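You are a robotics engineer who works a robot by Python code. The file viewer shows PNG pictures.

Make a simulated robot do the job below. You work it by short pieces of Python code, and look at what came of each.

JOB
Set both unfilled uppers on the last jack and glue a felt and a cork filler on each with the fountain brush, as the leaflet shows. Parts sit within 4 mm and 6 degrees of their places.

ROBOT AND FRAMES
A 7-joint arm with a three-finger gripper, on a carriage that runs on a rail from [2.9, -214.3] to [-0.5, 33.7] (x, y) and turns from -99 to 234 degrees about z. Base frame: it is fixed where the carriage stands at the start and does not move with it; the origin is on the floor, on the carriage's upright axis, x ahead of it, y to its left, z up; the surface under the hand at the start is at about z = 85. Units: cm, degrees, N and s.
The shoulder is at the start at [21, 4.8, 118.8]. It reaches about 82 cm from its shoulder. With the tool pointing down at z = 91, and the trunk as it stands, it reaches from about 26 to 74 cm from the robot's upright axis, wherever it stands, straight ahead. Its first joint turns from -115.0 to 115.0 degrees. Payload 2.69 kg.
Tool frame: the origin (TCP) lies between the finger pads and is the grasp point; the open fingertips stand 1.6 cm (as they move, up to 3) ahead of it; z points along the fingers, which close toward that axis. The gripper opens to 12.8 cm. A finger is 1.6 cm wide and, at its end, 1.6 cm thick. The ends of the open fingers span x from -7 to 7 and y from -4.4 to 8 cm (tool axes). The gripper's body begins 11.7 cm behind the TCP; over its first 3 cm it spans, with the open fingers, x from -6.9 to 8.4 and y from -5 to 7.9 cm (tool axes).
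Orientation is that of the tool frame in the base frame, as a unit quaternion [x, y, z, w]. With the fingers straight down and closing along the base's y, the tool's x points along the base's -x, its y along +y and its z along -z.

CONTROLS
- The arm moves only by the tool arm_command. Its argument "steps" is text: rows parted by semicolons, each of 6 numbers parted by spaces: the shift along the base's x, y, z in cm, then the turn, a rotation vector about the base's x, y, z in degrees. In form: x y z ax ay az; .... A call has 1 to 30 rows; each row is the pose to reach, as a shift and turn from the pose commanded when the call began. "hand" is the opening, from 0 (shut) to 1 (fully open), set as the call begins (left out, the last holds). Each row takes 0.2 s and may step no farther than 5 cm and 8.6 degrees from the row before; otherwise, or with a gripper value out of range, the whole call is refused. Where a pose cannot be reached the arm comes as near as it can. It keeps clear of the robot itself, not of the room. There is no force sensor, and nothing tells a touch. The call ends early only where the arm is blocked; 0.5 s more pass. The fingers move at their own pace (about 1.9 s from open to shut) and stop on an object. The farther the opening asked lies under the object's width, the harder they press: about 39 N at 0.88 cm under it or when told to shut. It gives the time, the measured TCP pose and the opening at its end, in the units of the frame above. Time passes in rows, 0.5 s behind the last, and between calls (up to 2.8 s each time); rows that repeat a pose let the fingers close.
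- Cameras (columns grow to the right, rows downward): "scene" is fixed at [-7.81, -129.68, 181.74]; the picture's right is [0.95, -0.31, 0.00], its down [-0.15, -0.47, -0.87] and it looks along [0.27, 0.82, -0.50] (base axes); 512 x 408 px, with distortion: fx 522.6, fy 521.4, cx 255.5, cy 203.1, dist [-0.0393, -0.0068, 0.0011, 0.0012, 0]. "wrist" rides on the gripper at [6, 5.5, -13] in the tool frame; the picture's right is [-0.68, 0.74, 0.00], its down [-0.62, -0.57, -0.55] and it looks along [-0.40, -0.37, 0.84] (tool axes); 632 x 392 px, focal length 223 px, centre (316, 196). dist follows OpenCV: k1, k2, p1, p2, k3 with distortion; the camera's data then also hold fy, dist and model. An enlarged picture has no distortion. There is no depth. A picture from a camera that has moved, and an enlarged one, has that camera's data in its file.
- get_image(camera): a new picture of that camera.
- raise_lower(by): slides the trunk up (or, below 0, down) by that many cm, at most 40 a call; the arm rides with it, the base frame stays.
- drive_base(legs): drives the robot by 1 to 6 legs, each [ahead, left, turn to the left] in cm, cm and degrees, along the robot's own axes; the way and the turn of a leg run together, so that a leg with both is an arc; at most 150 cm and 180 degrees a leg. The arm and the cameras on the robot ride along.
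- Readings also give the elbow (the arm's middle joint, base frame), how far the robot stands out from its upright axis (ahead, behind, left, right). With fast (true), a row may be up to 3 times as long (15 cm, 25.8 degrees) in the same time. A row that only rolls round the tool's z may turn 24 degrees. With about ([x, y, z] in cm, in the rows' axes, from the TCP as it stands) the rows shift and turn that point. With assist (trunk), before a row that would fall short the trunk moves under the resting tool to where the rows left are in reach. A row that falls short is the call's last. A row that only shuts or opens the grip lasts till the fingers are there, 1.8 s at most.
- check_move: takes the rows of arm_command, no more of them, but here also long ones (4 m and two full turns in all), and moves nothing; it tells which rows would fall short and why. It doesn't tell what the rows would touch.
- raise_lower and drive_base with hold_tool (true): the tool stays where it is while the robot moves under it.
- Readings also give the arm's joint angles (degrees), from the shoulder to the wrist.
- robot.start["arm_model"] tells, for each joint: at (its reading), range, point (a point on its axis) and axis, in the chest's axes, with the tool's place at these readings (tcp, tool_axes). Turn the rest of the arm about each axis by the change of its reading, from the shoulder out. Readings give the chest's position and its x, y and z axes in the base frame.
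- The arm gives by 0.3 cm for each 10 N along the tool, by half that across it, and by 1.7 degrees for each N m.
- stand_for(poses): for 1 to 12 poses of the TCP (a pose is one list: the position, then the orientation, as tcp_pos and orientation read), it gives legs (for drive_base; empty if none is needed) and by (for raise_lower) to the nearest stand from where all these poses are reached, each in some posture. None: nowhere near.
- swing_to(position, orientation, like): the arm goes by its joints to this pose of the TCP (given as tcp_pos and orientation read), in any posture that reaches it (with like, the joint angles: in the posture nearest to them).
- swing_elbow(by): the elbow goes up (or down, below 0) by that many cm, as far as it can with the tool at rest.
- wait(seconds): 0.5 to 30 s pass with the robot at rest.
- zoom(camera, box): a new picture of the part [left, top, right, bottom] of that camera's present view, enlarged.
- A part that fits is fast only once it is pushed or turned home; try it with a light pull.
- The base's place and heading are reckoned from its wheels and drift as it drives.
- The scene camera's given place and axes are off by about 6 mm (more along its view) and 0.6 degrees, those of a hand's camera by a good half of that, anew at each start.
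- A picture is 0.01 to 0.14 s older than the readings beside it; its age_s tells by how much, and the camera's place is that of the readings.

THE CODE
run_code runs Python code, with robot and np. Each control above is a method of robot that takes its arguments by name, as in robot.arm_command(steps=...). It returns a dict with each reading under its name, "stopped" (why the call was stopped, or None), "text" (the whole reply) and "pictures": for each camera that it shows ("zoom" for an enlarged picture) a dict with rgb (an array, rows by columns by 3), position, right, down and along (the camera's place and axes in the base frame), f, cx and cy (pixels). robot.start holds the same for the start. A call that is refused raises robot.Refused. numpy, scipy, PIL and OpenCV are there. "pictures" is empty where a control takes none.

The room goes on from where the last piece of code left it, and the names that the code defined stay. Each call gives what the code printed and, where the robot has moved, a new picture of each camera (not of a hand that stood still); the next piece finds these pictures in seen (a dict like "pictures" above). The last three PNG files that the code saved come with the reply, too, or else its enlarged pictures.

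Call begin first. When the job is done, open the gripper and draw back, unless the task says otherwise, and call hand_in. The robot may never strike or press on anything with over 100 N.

Request:
begin()

```text
The code runs in /workdir/runs/start0.
time_s: 0.0
tcp_pos: [37.38, 28.74, 123.61]
orientation: [0.0, 1.0, 0.0, 0.0]
opening: 12.8
joint angles: [-17.8, -37.7, 4.1, 88.3, -33.6, 106.1, 21.9]
elbow: [23.99, 9.45, 149.67]
trunk travel left (down, up): [-82.5, 16.5]
robot x, y, heading: [0.02, -0.18, 0.0]
stands out: [45.4, 21.9, 54.9, 235.4]
chest position: [-0.08, 0.04, 120.78]
chest axes: [[1.0, 0.0, 0.0], [0.0, 1.0, 0.0], [0.0, 0.0, 1.0]]
at 0 s; pictures: scene, wrist
```

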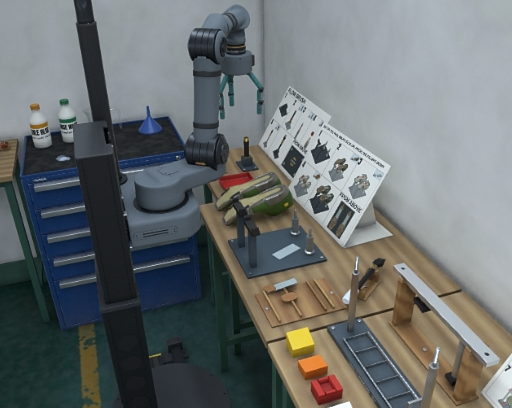

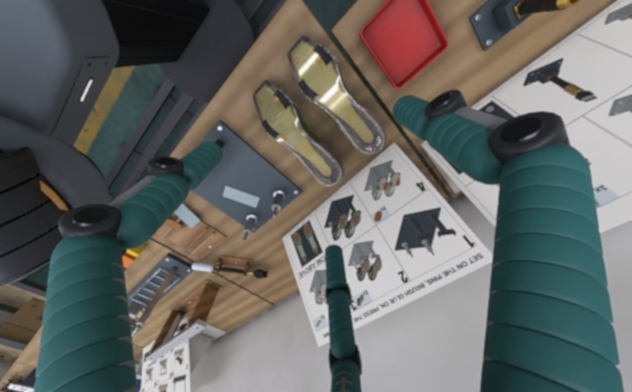

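```python
from PIL import Image
import json
print(robot.start.keys())
print(robot.start['arm_model'])
def Z(cam,box,name):
    r=robot.zoom(camera=cam,box=box)
    p=r['pictures']['zoom']
    Image.fromarray(p['rgb']).save(name)
    return p
p=Z('scene',[255,80,395,250],'a.png'); print(p['rgb'].shape,{k:v for k,v in p.items() if k!='rgb'})
p=Z('scene',[205,130,345,290],'b.png')
p=Z('wrist',[270,130,500,350],'c.png')
```

```text
dict_keys(['stopped', 'text', 'time_s', 'tcp_pos', 'orientation', 'opening', 'joint angles', 'elbow', 'trunk travel left (down, up)', 'robot x, y, heading', 'stands out', 'chest position', 'chest axes', 'pictures', 'arm_model'])
{'at': [-17.75, -37.72, 4.1, 88.3, -33.63, 106.12, 21.85], 'range': [[-112.0, 112.0], [-135.0, 135.0], [-18.0, 155.0], [2.0, 147.0], [-164.0, 164.0], [-164.0, 164.0], [-172.0, 172.0]], 'point': [[6.0, 0.0, -10.0], [20.95, 4.79, -2.0], [20.95, 4.79, 0.0], [24.1, 9.37, 28.4], [28.41, 15.63, 31.59], [37.39, 28.67, 30.93], [37.39, 28.67, 23.93]], 'axis': [[0.0, 0.0, -1.0], [0.0, 0.0, -1.0], [-0.8239, 0.5668, 0.0], [-0.8239, 0.5668, 0.0], [0.5663, 0.8231, -0.0419], [-0.3222, 0.8038, -0.5001], [0.0, 0.0001, -1.0]], 'slides': [False, False, False, False, False, False, False], 'tcp': [37.39, 28.68, 2.93], 'tool_axes': [[-1.0, 0.0002, 0.0], [0.0002, 1.0, 0.0001], [0.0, 0.0001, -1.0]]}
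(410, 512, 3) {'position': array([  -7.81, -129.68,  181.74]), 'right': array([ 0.9515, -0.3076,  0.    ]), 'down': array([-0.1533, -0.474 , -0.8671]), 'along': array([ 0.2667,  0.825 , -0.4982]), 'f': 1250.7, 'cx': 88.9, 'cy': 296.9, 'age_s': 0.118}
at 0 s; pictures: a.png, b.png, c.png
```

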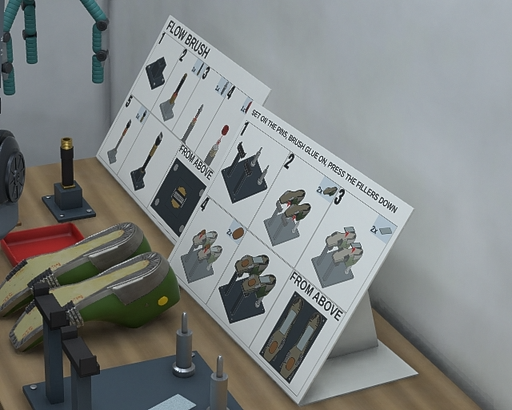

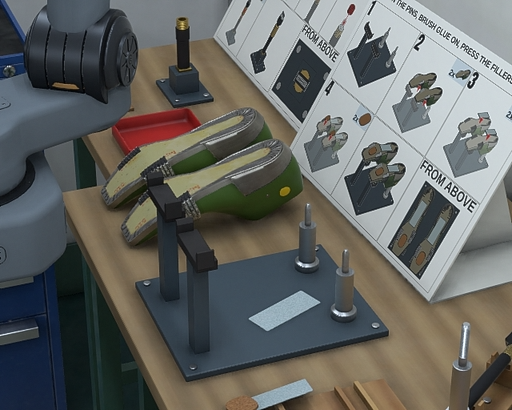

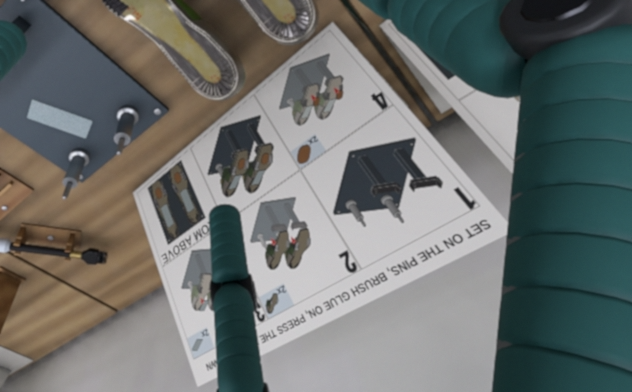

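```python
p=Z('scene',[290,120,385,200],'a.png')
p=Z('scene',[285,170,375,250],'b.png')
p=Z('scene',[250,240,400,345],'c.png')
```

```text
at 0 s; pictures: a.png, b.png, c.png
```

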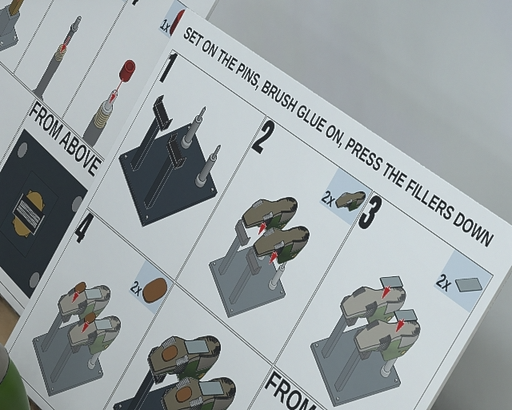

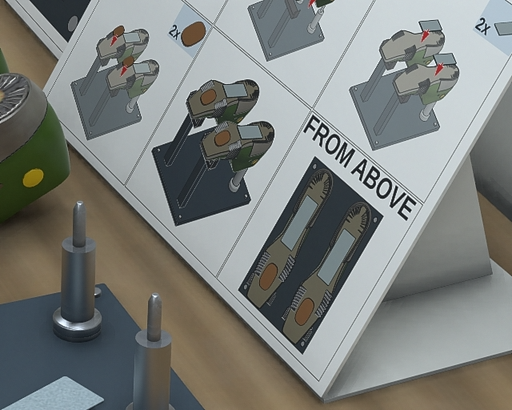

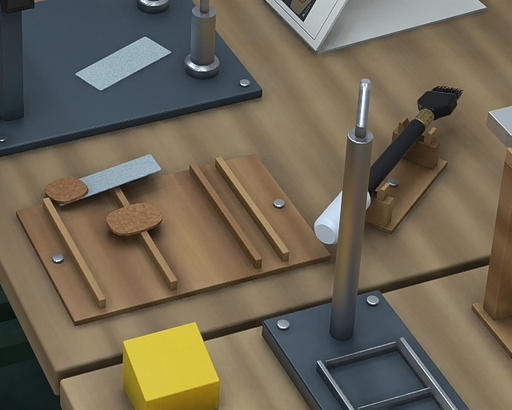

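```python
import cv2, time
from scipy.spatial.transform import Rotation as Rot
np.set_printoptions(precision=2,suppress=True,linewidth=150)
def ray(p,u,v):
    if 'dist' in p and p['dist'] is not None and np.any(np.array(p['dist'])!=0):
        K=np.array([[p['f'],0,p['cx']],[0,p.get('fy',p['f']),p['cy']],[0,0,1.]])
        x,y=cv2.undistortPoints(np.array([[[u,v]]],float),K,np.array(p['dist'],float))[0,0]
    else:
        x=(u-p['cx'])/p['f']; y=(v-p['cy'])/p.get('fy',p['f'])
    d=np.array(p['along'])+x*np.array(p['right'])+y*np.array(p['down'])
    return np.array(p['position'],float), d/np.linalg.norm(d)
def onz(p,u,v,z):
    o,d=ray(p,u,v); return o+d*(z-o[2])/d[2]
def proj(p,P):
    q=np.array(P,float)-p['position']
    z=q@p['along']
    return np.stack([p['cx']+p['f']*(q@p['right'])/z, p['cy']+p.get('fy',p['f'])*(q@p['down'])/z],-1)
def tri(obs):
    A=np.zeros((3,3));b=np.zeros(3);R=[]
    for p,u,v in obs:
        o,d=ray(p,u,v);M=np.eye(3)-np.outer(d,d);A+=M;b+=M@o;R.append((o,M))
    X=np.linalg.solve(A,b)
    return X,np.array([np.linalg.norm(M@(X-o)) for o,M in R])
S0=robot.start['pictures']['scene'];W0=robot.start['pictures']['wrist']
print({k:v for k,v in S0.items() if k!='rgb'});print({k:v for k,v in W0.items() if k!='rgb'})
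for n,(u,v) in dict(jack1=(229,240),jack2=(248,277),jack3=(327,260),felt=(286,251),rack=(300,303),brush=(365,280),upper=(260,205),red=(236,180)).items():
    print(n,onz(S0,u,v,85.5))
for n,(u,v) in dict(j=(219,122),j2=(300,191),felt=(241,197),toe=(265,85),heel=(333,182),toe2=(300,40),heel2=(377,150),brush=(235,268)).items():
    print(n,onz(W0,u,v,86))
```

```text
{'position': array([  -7.81, -129.68,  181.74]), 'right': array([ 0.95, -0.31,  0.  ]), 'down': array([-0.15, -0.47, -0.87]), 'along': array([ 0.27,  0.82, -0.5 ]), 'f': 522.6, 'cx': 255.5, 'cy': 203.1, 'fy': 521.4, 'dist': array([-0.04, -0.01,  0.  ,  0.  ,  0.  ]), 'model': 'radial', 'age_s': 0.118}
{'position': array([ 31.36,  34.2 , 136.69]), 'right': array([ 0.68,  0.74, -0.  ]), 'down': array([ 0.62, -0.57,  0.55]), 'along': array([ 0.4 , -0.37, -0.84]), 'f': 223.3, 'cx': 316.0, 'cy': 196.0, 'age_s': 0.027}
jack1 [27.89  9.12 85.5 ]
jack2 [ 28.02 -11.58  85.5 ]
jack3 [ 53.91 -10.99  85.5 ]
felt [43.51 -2.52 85.5 ]
rack [ 38.3  -27.15  85.5 ]
brush [ 60.38 -23.57  85.5 ]
upper [44.85 27.85 85.5 ]
red [42.   49.81 85.5 ]
j [26.66  9.1  86.  ]
j2 [51.77  9.59 86.  ]
felt [42.26 -3.6  86.  ]
toe [28.76 22.38 86.  ]
heel [55.63 17.88 86.  ]
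toe2 [28.25 32.99 86.  ]
heel2 [56.03 31.31 86.  ]
brush [ 58.8  -28.97  86.  ]
at 0 s; pictures: none, as the robot has not moved
```

```python
ST={'pos':np.array(robot.start['tcp_pos'],float),'R':Rot.from_quat(robot.start['orientation']),'last':robot.start}
def upd(r):
    ST['pos']=np.array(r['tcp_pos'],float);ST['R']=Rot.from_quat(r['orientation']);ST['last']=r
    return r
def info(r=None):
    r=r or ST['last']
    print('t',r['time_s'],'pos',r['tcp_pos'],'q',r['orientation'],'open',r['opening'],'J',r['joint angles'],'elb',r['elbow'],'stopped',r['stopped'])
R0=Rot.from_quat([0,1,0,0])
def Rd(yaw,tilt=None):
    R=Rot.from_euler('z',yaw,degrees=True)*R0
    if tilt is not None: R=Rot.from_rotvec(np.radians(tilt))*R
    return R
CMD={'pos':ST['pos'].copy(),'R':ST['R']}
def sync():
    CMD['pos']=ST['pos'].copy();CMD['R']=ST['R']
def rows_to(pos,R,step,ang):
    d=np.array(pos,float)-CMD['pos']; rv=(R*CMD['R'].inv()).as_rotvec(degrees=True)
    n=int(max(1,np.ceil(np.linalg.norm(d)/step),np.ceil(np.linalg.norm(rv)/ang)))
    return d,rv,n
def fmt(rows): return '; '.join(' '.join('%.3f'%x for x in r) for r in rows)
def chk(pos,R=None):
    R=CMD['R'] if R is None else R
    d,rv,n=rows_to(pos,R,4,8); n=min(n,30)
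    r=robot.check_move(steps=fmt([np.r_[d,rv]*(i+1)/n for i in range(n)]))
    print(r['text']); return r
def mv(pos=None,R=None,hand=None,step=3.0,ang=6.0,hold=0,quiet=False,**kw):
    pos=CMD['pos'].copy() if pos is None else np.array(pos,float); R=CMD['R'] if R is None else R
    while True:
        d,rv,n=rows_to(pos,R,step,ang)
        m=min(n,30-hold)
        rows=[np.r_[d,rv]*(i+1)/n for i in range(m)]
        if m==n: rows+= [rows[-1]]*hold
        a=dict(steps=fmt(rows),**kw)
        if hand is not None: a['hand']=float(hand)
        r=upd(robot.arm_command(**a))
        CMD['pos']=CMD['pos']+rows[-1][:3]; CMD['R']=Rot.from_rotvec(rows[-1][3:],degrees=True)*CMD['R']
        e=ST['pos']-CMD['pos']; ea=np.degrees((ST['R']*CMD['R'].inv()).magnitude())
        if r['stopped'] or np.linalg.norm(e)>1.5 or ea>5:
            print('!!',r['text'],e,ea); sync(); return r
        if m==n: break
    if not quiet:
        print('pos',ST['pos'],'err',e,'ang %.2f'%ea,'open',r['opening'],'J',r['joint angles'],'t',r['time_s'])
    return r
def img(cam='wrist'):
    return robot.get_image(camera=cam)['pictures'][cam]
def ZP(cam,P,half,name=None):
    p=img(cam); u,v=proj(p,P); H,W=p['rgb'].shape[:2]
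    hw=half; hh=half*H/W
    u=np.clip(u,hw,W-hw); v=np.clip(v,hh,H-hh)
    q=robot.zoom(camera=cam,box=[int(round(u-hw)),int(round(v-hh)),int(round(u+hw)),int(round(v+hh))])['pictures']['zoom']
    if name: Image.fromarray(q['rgb']).save(name)
    return q
chk([46,-8,120])
r=mv([46,-8,120]); print(r['text']); print(r['pictures'].keys())
```

```text
every row is in reach
pos [ 46.01  -8.14 119.83] err [ 0.01 -0.14 -0.17] ang 0.26 open 12.8 J [29.2, -27.9, -1.4, 104.1, -27.3, 92.4, -28.9] t 3.1
time_s: 3.1
tcp_pos: [46.01, -8.14, 119.83]
orientation: [0.0, 1.0, 0.002, -0.001]
opening: 12.8
joint angles: [29.2, -27.9, -1.4, 104.1, -27.3, 92.4, -28.9]
elbow: [22.57, -7.88, 149.7]
joints allow a turn about the tool's z of: [220.0, -150.0]
trunk travel left (down, up): [-82.5, 16.5]
robot x, y, heading: [0.02, -0.18, 0.0]
stands out: [54.0, 21.8, 54.9, 235.4]
chest position: [-0.06, 0.03, 120.78]
chest axes: [[1.0, 0.0, -0.0002], [0.0, 1.0, 0.0001], [0.0002, -0.0001, 1.0]]
dict_keys([])
at 3 s; pictures: scene, wrist
```

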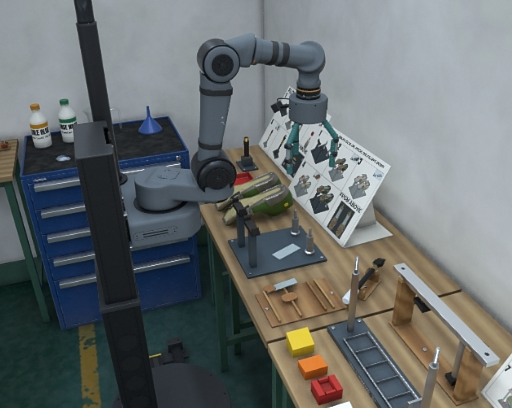

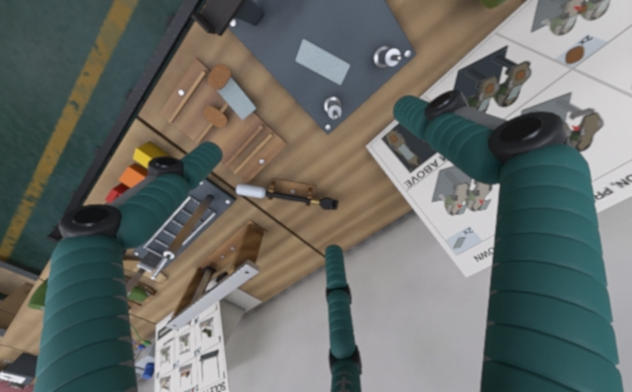

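```python
A1=Z('wrist',[265,15,425,135],'a.png')
A2=Z('wrist',[150,50,300,190],'b.png')
A3=Z('wrist',[228,160,348,235],'c.png')
```

```text
at 3 s; pictures: a.png, b.png, c.png
```

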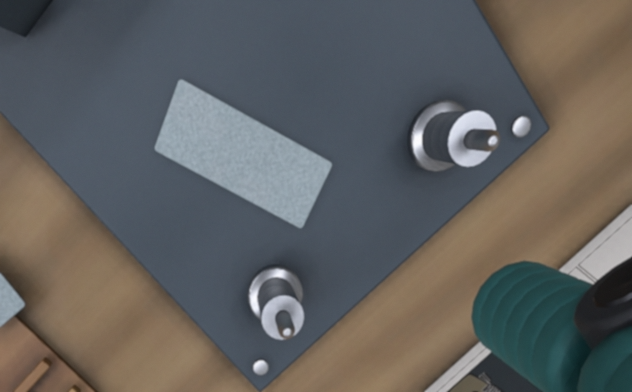

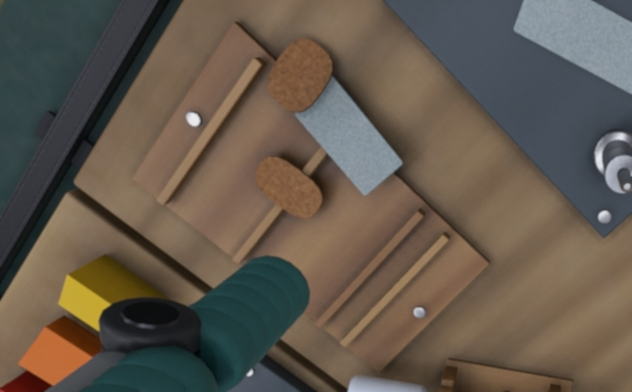

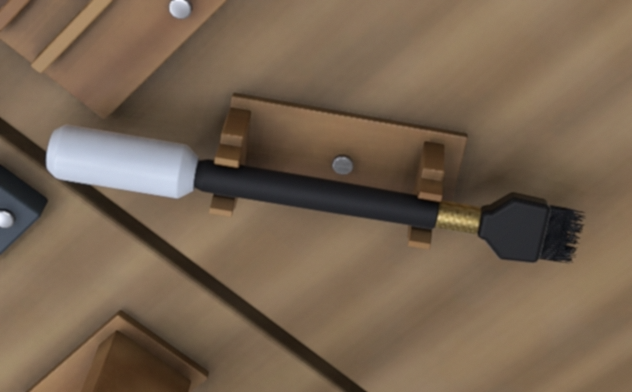

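```python
p=Z('scene',[320,195,365,245],'a.png')
p=Z('wrist',[440,35,545,125],'b.png')
p=Z('scene',[262,268,322,316],'c.png')
```

```text
at 3 s; pictures: a.png, b.png, c.png
```

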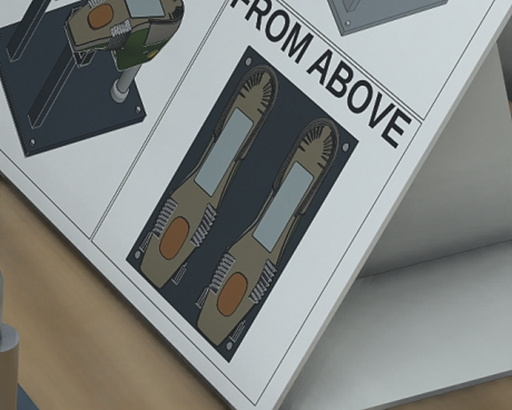

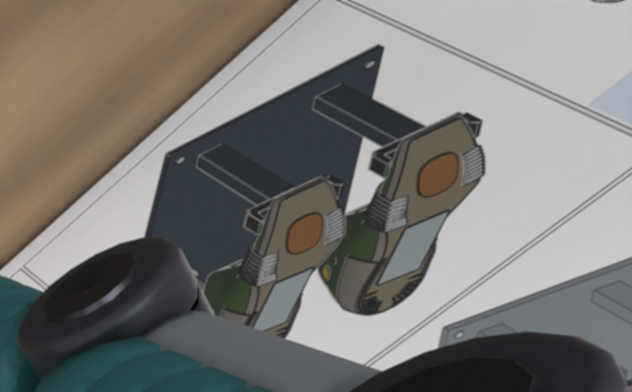

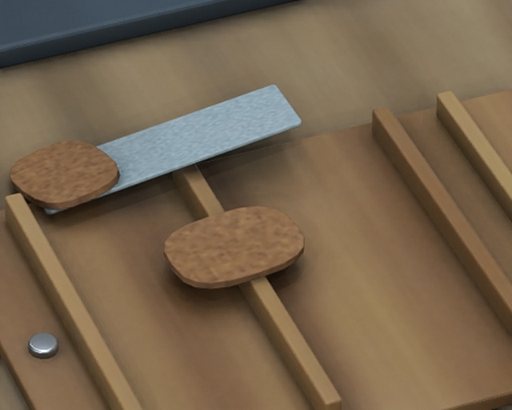

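```python
r=mv([49,-6,116],Rd(42))
p=img(); Image.fromarray(p['rgb']).save('a.png')
```

```text
pos [ 48.94  -6.16 116.1 ] err [-0.06 -0.16  0.1 ] ang 0.26 open 12.8 J [31.1, -35.1, 6.2, 104.4, -23.8, 82.5, -61.8] t 5.0
at 5 s; pictures: scene, wrist, a.png
```

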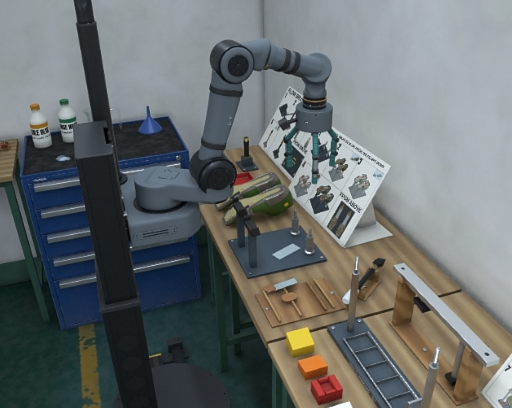

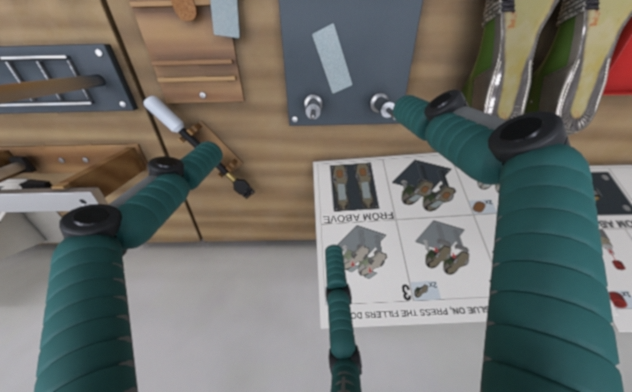

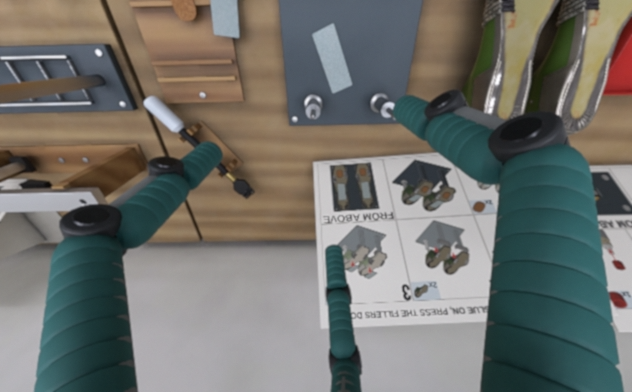

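```python
def up(p,name,s=2,rot=True):
    im=Image.fromarray(p['rgb'])
    if rot: im=im.rotate(180)
    im.resize((im.width*s,im.height*s),Image.LANCZOS).save(name)
L1=Z('wrist',[305,155,405,217],'x.png'); up(L1,'a.png')
L2=Z('wrist',[390,152,500,220],'x.png'); up(L2,'b.png')
L3=Z('wrist',[320,212,495,320],'x.png'); up(L3,'c.png')
import os; os.remove('x.png')
```

```text
at 5 s; pictures: a.png, b.png, c.png
```

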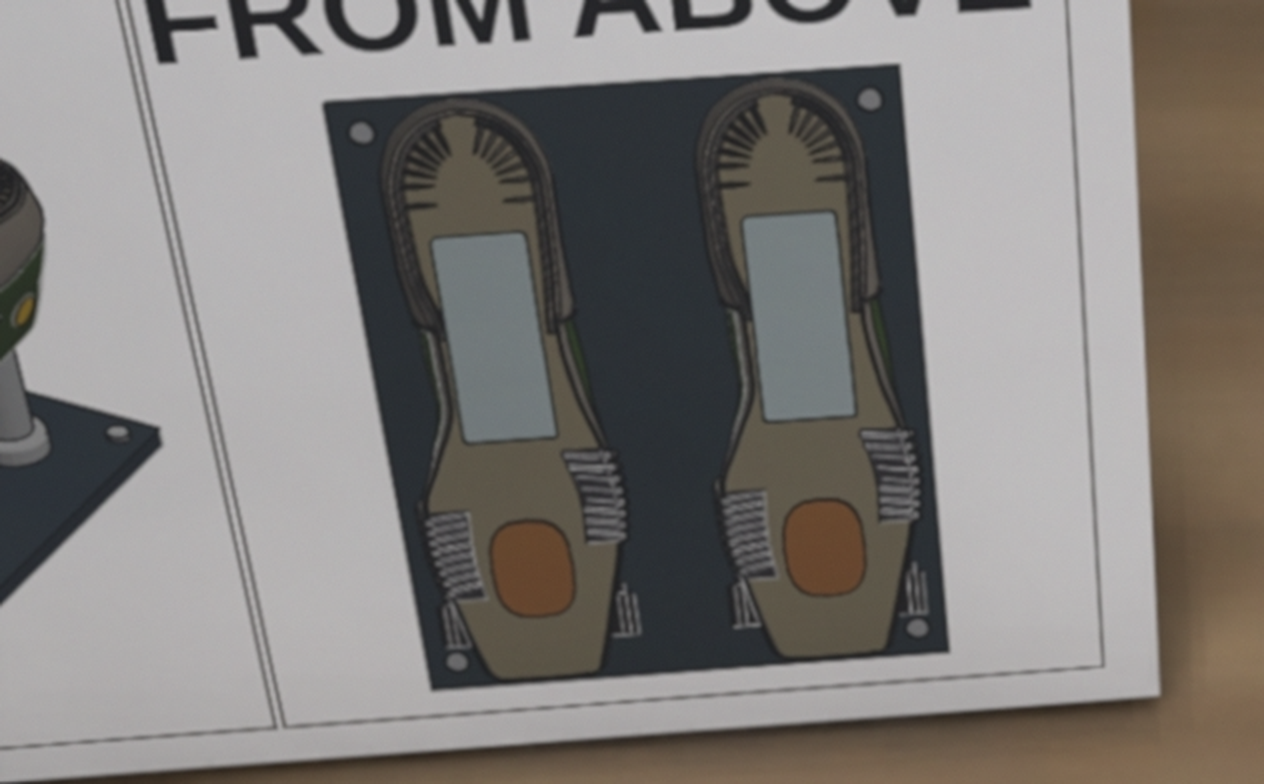

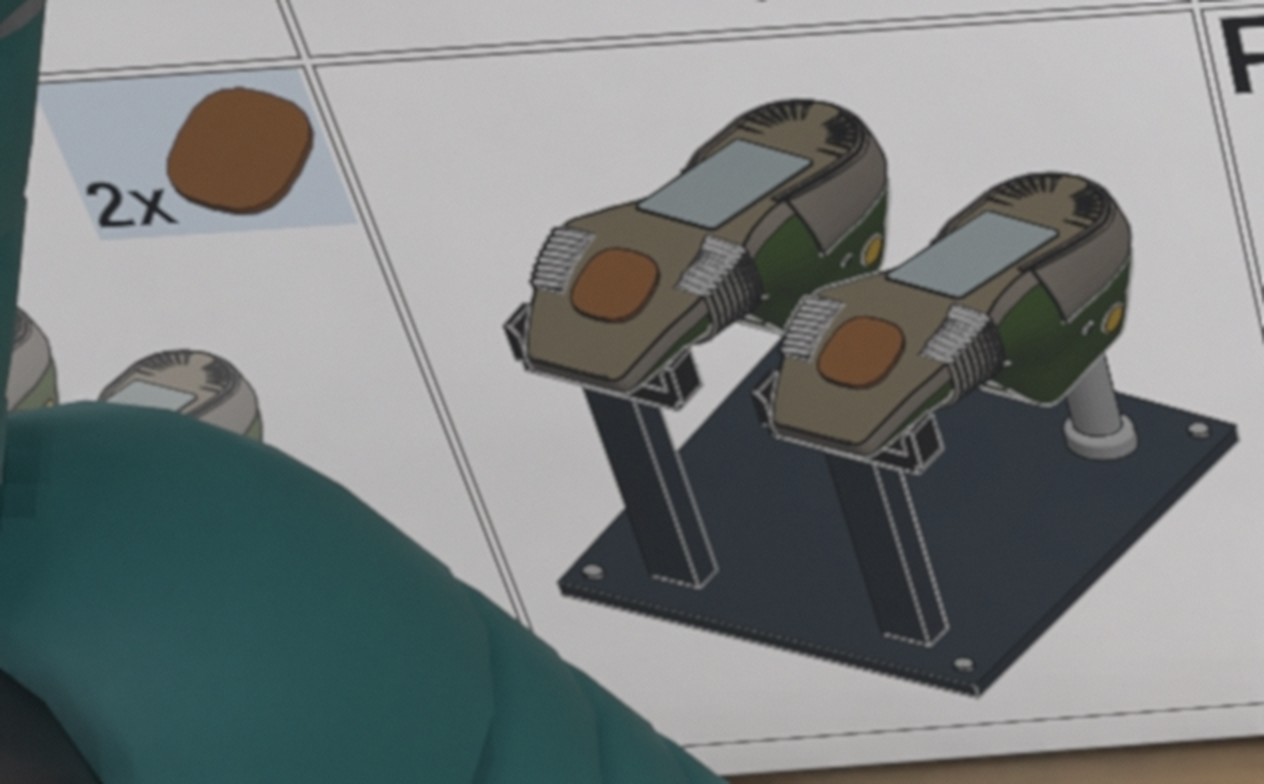

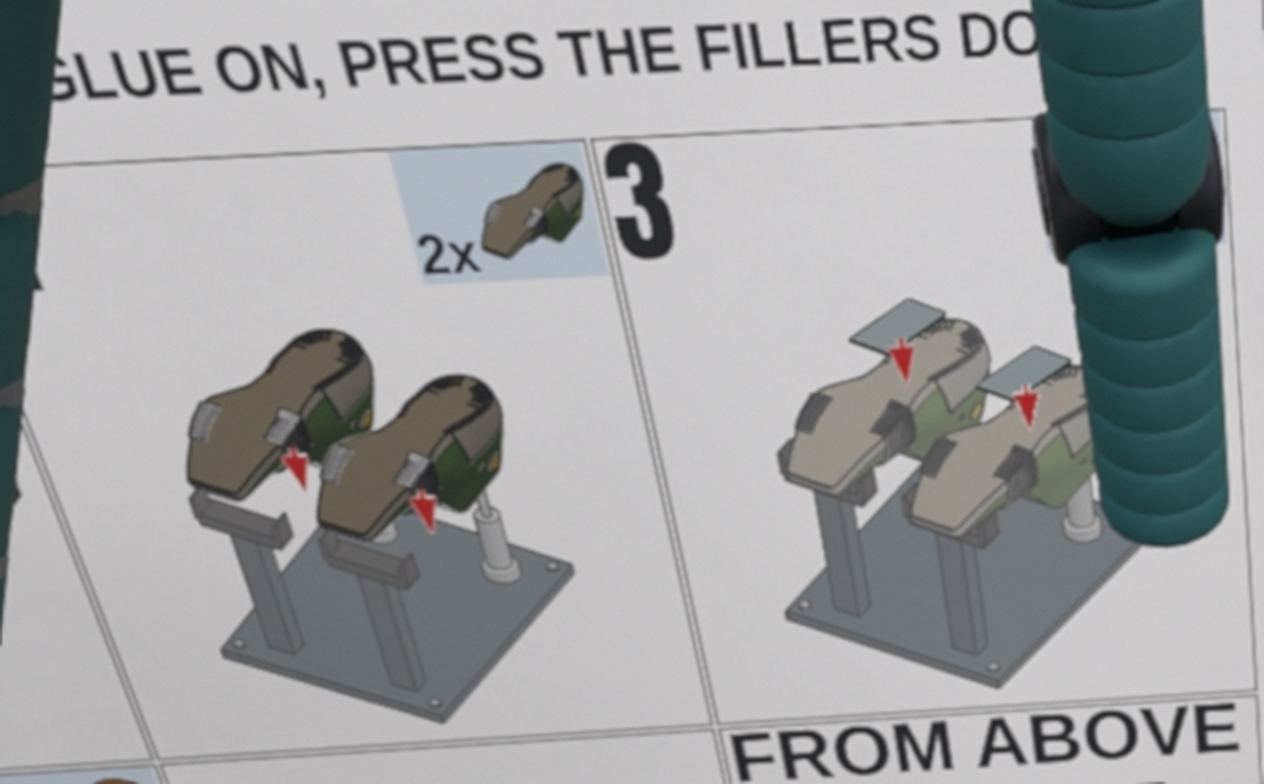

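```python
V={}
def snap(name,boxes=()):
    p=img(); p=dict(p); p['tcp']=ST['pos'].copy(); p['R']=ST['R']; V[name]=p
    return p
def mosaic(name,n=3,part=None):
    """whole wrist view as n x n enlarged tiles -> one sharp picture"""
    p=snap(name+'_lo'); H,W=p['rgb'].shape[:2]
    l,t,r,b=part or (0,0,W,H)
    s=n; out=np.zeros(((b-t)*s,(r-l)*s,3),np.uint8)
    big=dict(p); big['f']=p['f']*s; big['cx']=(p['cx']-l+0.5)*s-0.5; big['cy']=(p['cy']-t+0.5)*s-0.5
    tw,th=W//n,H//n
    for y in range(t,b,th-2):
        for x in range(l,r,tw-2):
            x0=min(x,W-tw);y0=min(y,H-th)
            q=robot.zoom(camera='wrist',box=[x0,y0,x0+tw,y0+th])['pictures']['zoom']
            def KR(c): return np.array([[c['f'],0,c['cx']],[0,c['f'],c['cy']],[0,0,1]])@np.array([c['right'],c['down'],c['along']])
            Hm=KR(big)@np.linalg.inv(KR(q))
            w=cv2.warpPerspective(q['rgb'],Hm,(out.shape[1],out.shape[0]),borderMode=cv2.BORDER_REPLICATE)
            m=cv2.warpPerspective(np.ones(q['rgb'].shape[:2],np.uint8),Hm,(out.shape[1],out.shape[0]),flags=cv2.INTER_NEAREST)>0
            out[m]=w[m]
    big['rgb']=out; V[name]=big; return big
def save(p,name): Image.fromarray(p['rgb'] if isinstance(p,dict) else p).save(name)
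print({k:v for k,v in L1.items() if k!='rgb'})
r=mv([49,-1,116],Rd(42),hold=1)
t0=time.time()
p=mosaic('j1',3,(100,0,520,200)); save(p,'a.png'); print(time.time()-t0, robot.get_image(camera='wrist')['text'])
```

```text
{'position': array([ 40.73,  -5.97, 129.23]), 'right': array([ 0.01,  1.  , -0.  ]), 'down': array([ 0.84, -0.01,  0.55]), 'along': array([ 0.55, -0.01, -0.84]), 'f': 1411.2, 'cx': 69.5, 'cy': 259.2, 'age_s': 0.05}
pos [ 48.98  -0.99 116.12] err [-0.02  0.01  0.12] ang 0.26 open 12.8 J [25.4, -36.8, 5.8, 104.8, -23.8, 82.3, -54.2] t 6.0
5.066860914230347 taken
at 6 s; pictures: scene, wrist, a.png
```

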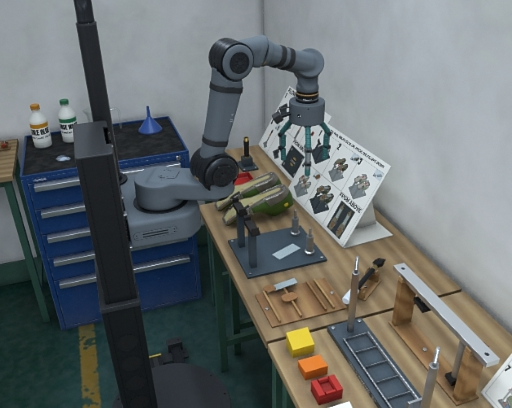

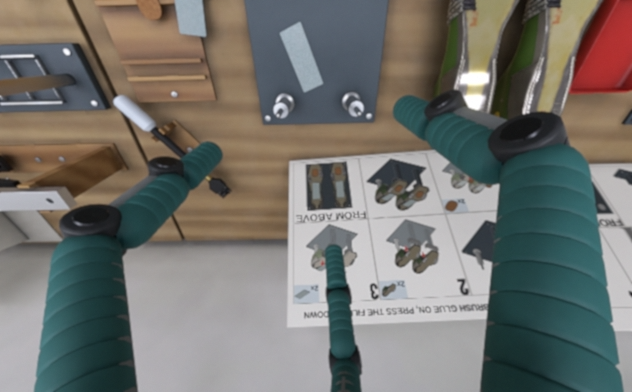

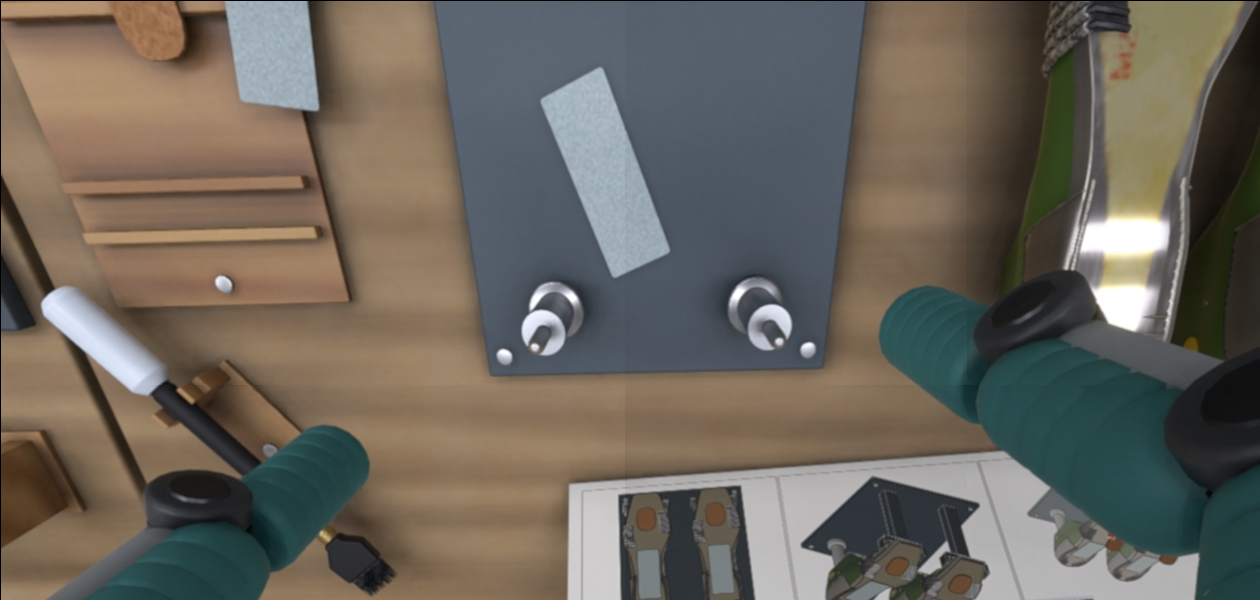

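```python
r=mv([42,3,118],Rd(132),hold=1,ang=8)
p=mosaic('j4',3,(100,0,520,260)); save(p,'c.png')
r=mv([42,0,118],Rd(42),ang=8)
r=mv([42,-3,118],Rd(-48),hold=1,ang=8)
p=mosaic('j2',3,(100,0,520,260)); save(p,'a.png')
r=mv([45,-1,118],Rd(-138),hold=1,ang=8)
p=mosaic('j3',3,(100,0,520,260)); save(p,'b.png')
```

```text
pos [ 41.87   2.91 118.03] err [-0.13 -0.09  0.03] ang 0.23 open 12.8 J [30.6, -56.4, -3.8, 111.2, -25.1, 86.0, -131.1] t 8.9
pos [ 41.98  -0.21 118.  ] err [-0.02 -0.21  0.  ] ang 0.37 open 12.8 J [25.9, -42.9, -7.9, 115.4, -24.8, 85.9, -50.0] t 11.7
pos [ 41.86  -3.05 118.19] err [-0.14 -0.05  0.19] ang 0.58 open 12.8 J [16.2, -19.5, -11.7, 118.9, -25.0, 86.6, 26.4] t 14.5
pos [ 44.97  -1.01 118.16] err [-0.03 -0.01  0.16] ang 0.32 open 12.8 J [-1.0, 4.4, -6.9, 114.5, -24.9, 86.1, 109.6] t 17.2
at 17 s; pictures: scene, wrist, c.png, a.png, b.png
```

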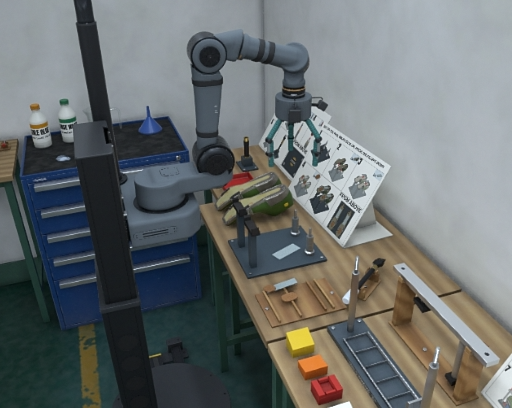

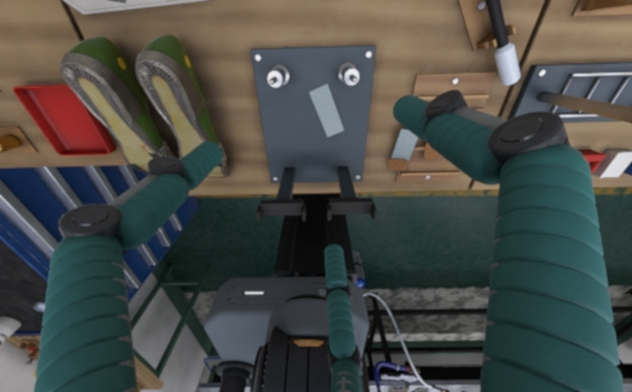

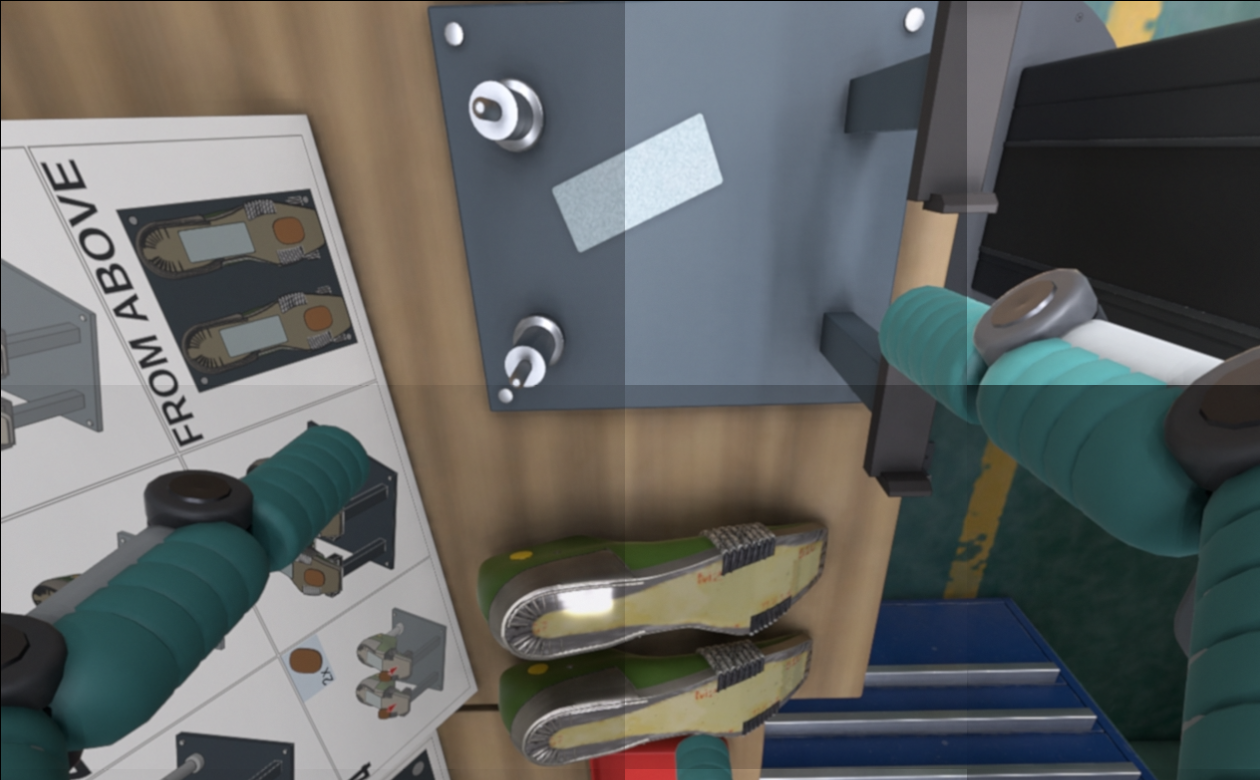

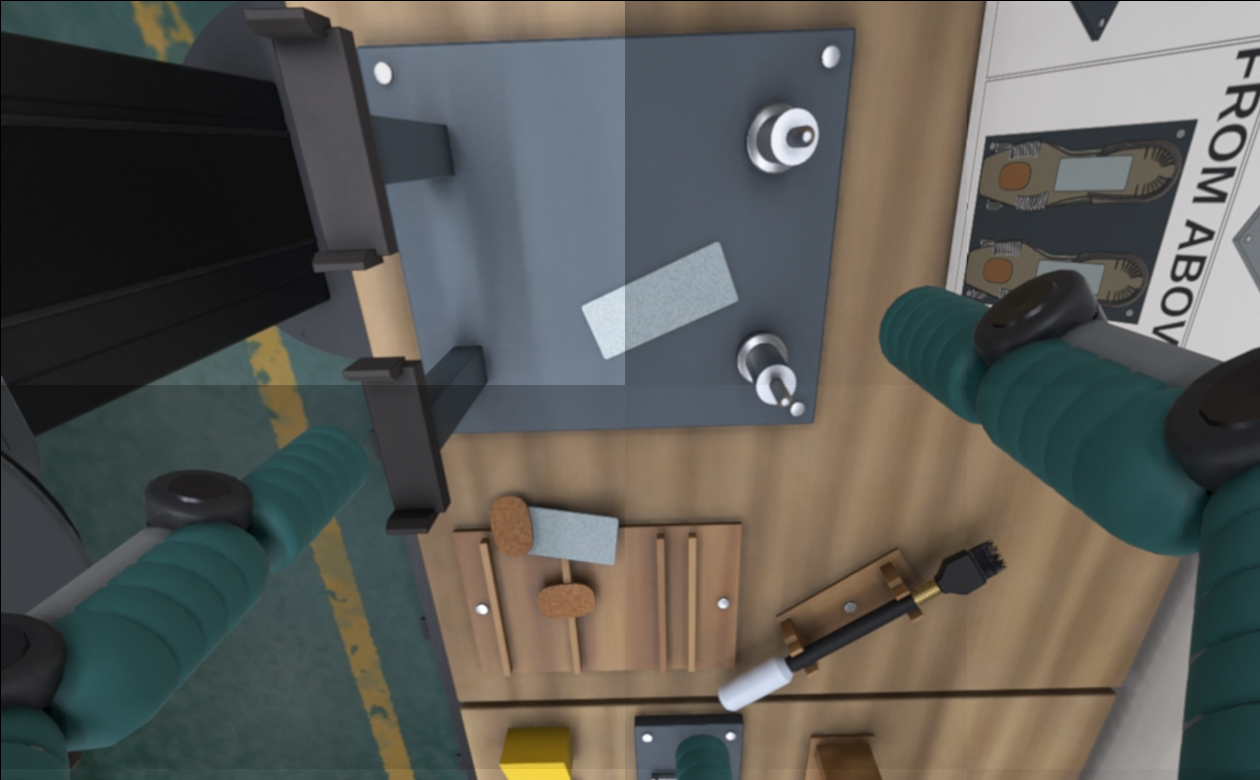

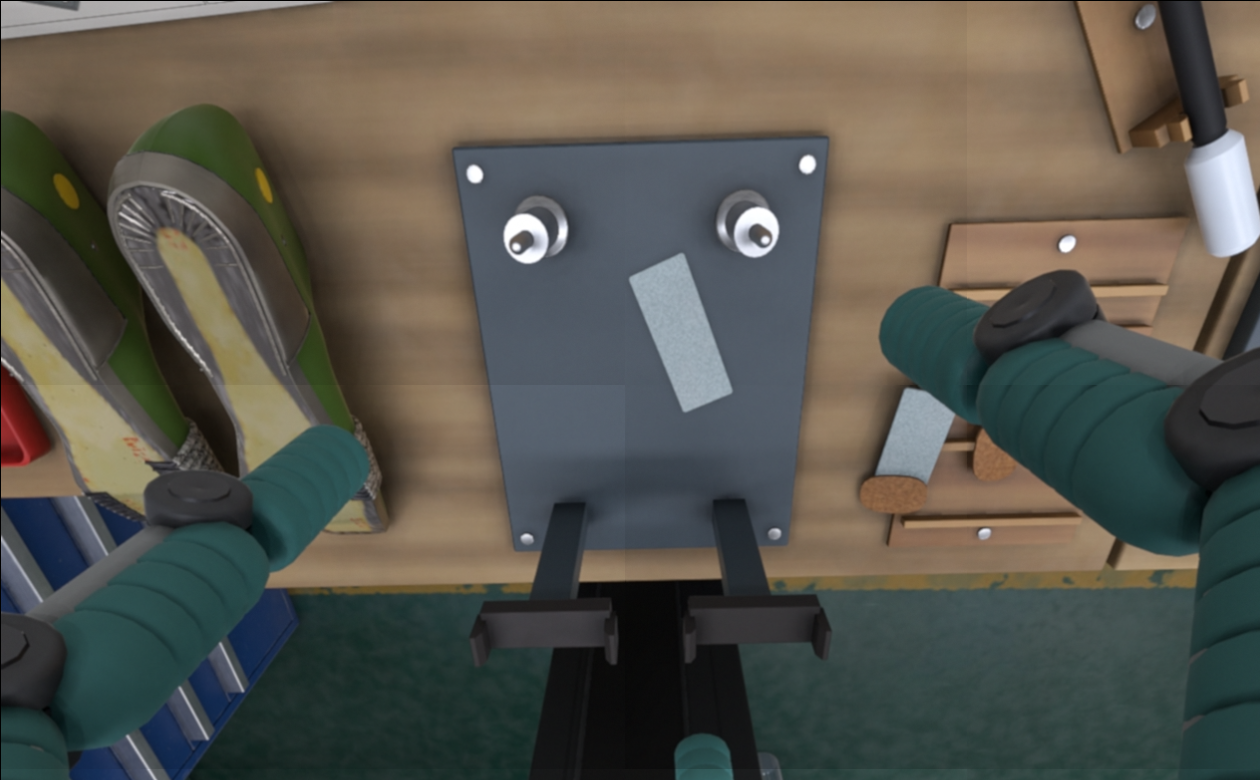

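```python
from scipy.optimize import least_squares
OBS={
'S1':dict(j1=(504,356),j4=(454,34),j2=(797,408),j3=(807,164)),
'S2':dict(j1=(808,350),j4=(505,396),j2=(831,56),j3=(475,174)),
'S3':dict(j4=(914,19),j3=(774,534)),
'S4':dict(j2=(383,73),j3=(527,539)),
'pinR':dict(j1=(535,347),j4=(480,107),j2=(785,402),j3=(765,238)),
'pinL':dict(j1=(778,342),j4=(516,383),j2=(807,137),j3=(516,247)),
'F1':dict(j1=(541,101),j4=(703,113),j2=(605,359),j3=(733,391)),
'F2':dict(j1=(603,67),j4=(723,182),j2=(582,306),j3=(684,412)),
'F3':dict(j1=(670,251),j4=(580,253),j2=(720,241),j3=(629,277)),
'F4':dict(j1=(614,278),j4=(552,189),j2=(738,299),j3=(684,253)),
'C1':dict(j1=(490,375),j4=(430,8),j2=(813,422),j3=(829,139)),
'C2':dict(j1=(824,367),j4=(491,410),j2=(853,29),j3=(453,150)),
'RS1':dict(j1=(224,284),j2=(723,603),j3=(1067,243)),
'RS2':dict(j2=(482,609),j3=(984,534)),
'CS':dict(j1=(269,451),j2=(851,607),j3=(1145,16)),
}
def corr(p,c,e=None):
    A=np.array([p['right'],p['down'],p['along']]).T
    U,_,Vt=np.linalg.svd(A);A=U@Vt
    q=dict(p); q['position']=np.array(p['position'])+A@c[:3]
    B=A@Rot.from_rotvec(c[3:6],degrees=True).as_matrix()
    if e is not None:
        q['position']=q['position']+e[:3]; B=Rot.from_rotvec(e[3:],degrees=True).as_matrix()@B
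    q['right'],q['down'],q['along']=B.T
    return q
def bundle(OBS,sp=0.03,sa=0.05,show=True):
    names=list(OBS); views=sorted({v for o in OBS.values() for v in o})
    X0=np.array([tri([(V[v],*uv) for v,uv in OBS[n].items()])[0] for n in names])
    nv=len(views)
    def res(x):
        c=x[:6];E=x[6:6+6*nv].reshape(-1,6);X=x[6+6*nv:].reshape(-1,3)
        C={v:corr(V[v],c,E[i]) for i,v in enumerate(views)}
        r=[(proj(C[v],X[i])-uv)/1.0 for i,n in enumerate(names) for v,uv in OBS[n].items()]
        return np.r_[np.concatenate(r),c[:3]/0.35,c[3:]/0.35,(E[:,:3]/sp).ravel(),(E[:,3:]/sa).ravel()]
    s=least_squares(res,np.r_[np.zeros(6+6*nv),X0.ravel()])
    X=s.x[6+6*nv:].reshape(-1,3); n=sum(len(o) for o in OBS.values())
    sd=np.sqrt(np.diag(np.linalg.inv(s.jac.T@s.jac)))
    if show:
        print('cal',s.x[:6],'sd',sd[:6],'rms px',np.sqrt(np.mean(s.fun[:2*n]**2)))
        print(s.x[6:6+6*nv].reshape(-1,6))
        for nm,x in zip(names,X): print(nm,x)
    return s.x[:6],dict(zip(names,X))
CAL,PT=bundle(OBS)
for v in ['j1','j2','j3','j4']:
    p=V[v]; print(p['R'].inv().apply(p['position']-p['tcp']), p['R'].inv().apply(p['along']).tolist())
```

```text
cal [ 0.01  0.22  0.14 -0.04  0.16  0.11] sd [0.07 0.21 0.3  0.14 0.17 0.25] rms px 0.51797647722635
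[[-0.   -0.   -0.    0.    0.02  0.01]
 [ 0.   -0.    0.01 -0.02 -0.   -0.02]
 [ 0.    0.    0.    0.   -0.02  0.02]
 [-0.    0.   -0.01  0.01  0.   -0.01]]
S1 [51.94 -9.95 86.27]
S2 [51.71  8.89 86.4 ]
S3 [ 28.31 -10.24  86.49]
S4 [28.02  8.58 86.38]
pinR [49.17 -6.45 95.67]
pinL [48.99  5.26 95.91]
F1 [39.04 -6.48 86.08]
F2 [37.72 -3.2  86.22]
F3 [46.19  0.31 86.18]
F4 [47.52 -2.99 86.26]
C1 [ 53.1  -11.02  86.13]
C2 [52.86 10.04 85.93]
RS1 [ 47.68 -26.19  85.85]
RS2 [ 27.97 -26.15  86.29]
CS [ 58.17 -26.83  85.79]
[  5.92   5.41 -12.98] [-0.40504872708096545, -0.37084980074747165, 0.8356895619640407]
[  6.03   5.53 -12.92] [-0.4061883996411487, -0.3704744964529929, 0.8352923090001872]
[  6.05   5.39 -12.95] [-0.40511719057466067, -0.37263183244019077, 0.8348883454409695]
[  6.05   5.28 -13.08] [-0.4037235231766889, -0.36995074432394887, 0.8367729761458351]
at 17 s; pictures: none, as the robot has not moved
```

```python
def T(**o): 
    X,e=tri([(corr(V[v],CAL),*uv) for v,uv in o.items()]); return X,e
print('restL outer lug',T(j2=(246,12),j3=(476,665)),T(j2=(300,9),j3=(487,648)))
print('restL inner lug',T(j2=(314,266),j3=(614,663)))
print('restR inner lug',T(j2=(345,372),j3=(688,660),j4=(997,208)))
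print('restR outer lug',T(j2=(387,530),j3=(826,658)))
print('post base',T(j2=(454,174),j3=(586,503),j4=(821,346)))
print('post',onz(S0,351,332,86), [proj(S0,np.r_[onz(S0,351,332,86)[:2],z]) for z in (100,105,110)])
print('post2',onz(S0,425,405,86))
print('leaf',onz(S0,344,247,85))
r=mv([45,-1,120],Rd(-48),ang=8)
r=mv([42,18,118],Rd(-48),hold=1)
p=mosaic('u0',3,(100,0,520,200)); 
r=mv([42,27,116],Rd(-48),hold=1)
p=mosaic('u1',3,(100,0,520,260)); save(p,'a.png')
r=mv([42,25,116],Rd(42),ang=8)
r=mv([42,25,116],Rd(132),hold=1,ang=8)
p=mosaic('u2',3,(100,0,520,260)); save(p,'b.png')
```

```text
restL outer lug (array([ 28.87,   8.91, 102.3 ]), array([0.02, 0.02])) (array([ 30.63,   8.44, 102.74]), array([0.49, 0.49]))
restL inner lug (array([ 28.84,   1.27, 102.18]), array([0.02, 0.02]))
restR inner lug (array([ 28.86,  -2.87, 102.02]), array([0.06, 0.01, 0.06]))
restR outer lug (array([ 28.95, -10.53, 102.04]), array([0.05, 0.05]))
post base (array([32.14,  4.18, 90.02]), array([0.28, 0.84, 0.83]))
post [ 46.29 -42.25  86.  ] [array([356.44, 289.69]), array([358.46, 273.31]), array([360.55, 256.26])]
post2 [ 51.45 -67.97  86.  ]
leaf [62.47 -5.55 85.  ]
pos [ 45.01  -1.04 120.21] err [ 0.01 -0.04  0.21] ang 0.42 open 12.8 J [12.5, -18.2, -6.6, 109.0, -27.6, 92.5, 25.7] t 20.0
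pos [ 41.94  17.72 117.95] err [-0.06 -0.28 -0.05] ang 0.15 open 12.8 J [-12.0, -23.5, -3.0, 110.8, -25.0, 85.8, 58.6] t 22.0
pos [ 41.78  26.98 115.96] err [-0.22 -0.02 -0.04] ang 0.15 open 12.8 J [-21.8, -23.2, 7.0, 103.7, -23.6, 82.1, 69.4] t 23.3
pos [ 42.07  25.04 116.11] err [0.07 0.04 0.11] ang 0.13 open 12.8 J [-9.5, -38.1, 7.5, 102.6, -23.9, 82.7, -18.2] t 26.2
pos [ 42.08  24.99 116.08] err [ 0.08 -0.01  0.08] ang 0.44 open 12.8 J [-1.4, -48.9, 10.4, 98.8, -24.1, 83.8, -106.3] t 28.9
at 29 s; pictures: scene, wrist, a.png, b.png
```

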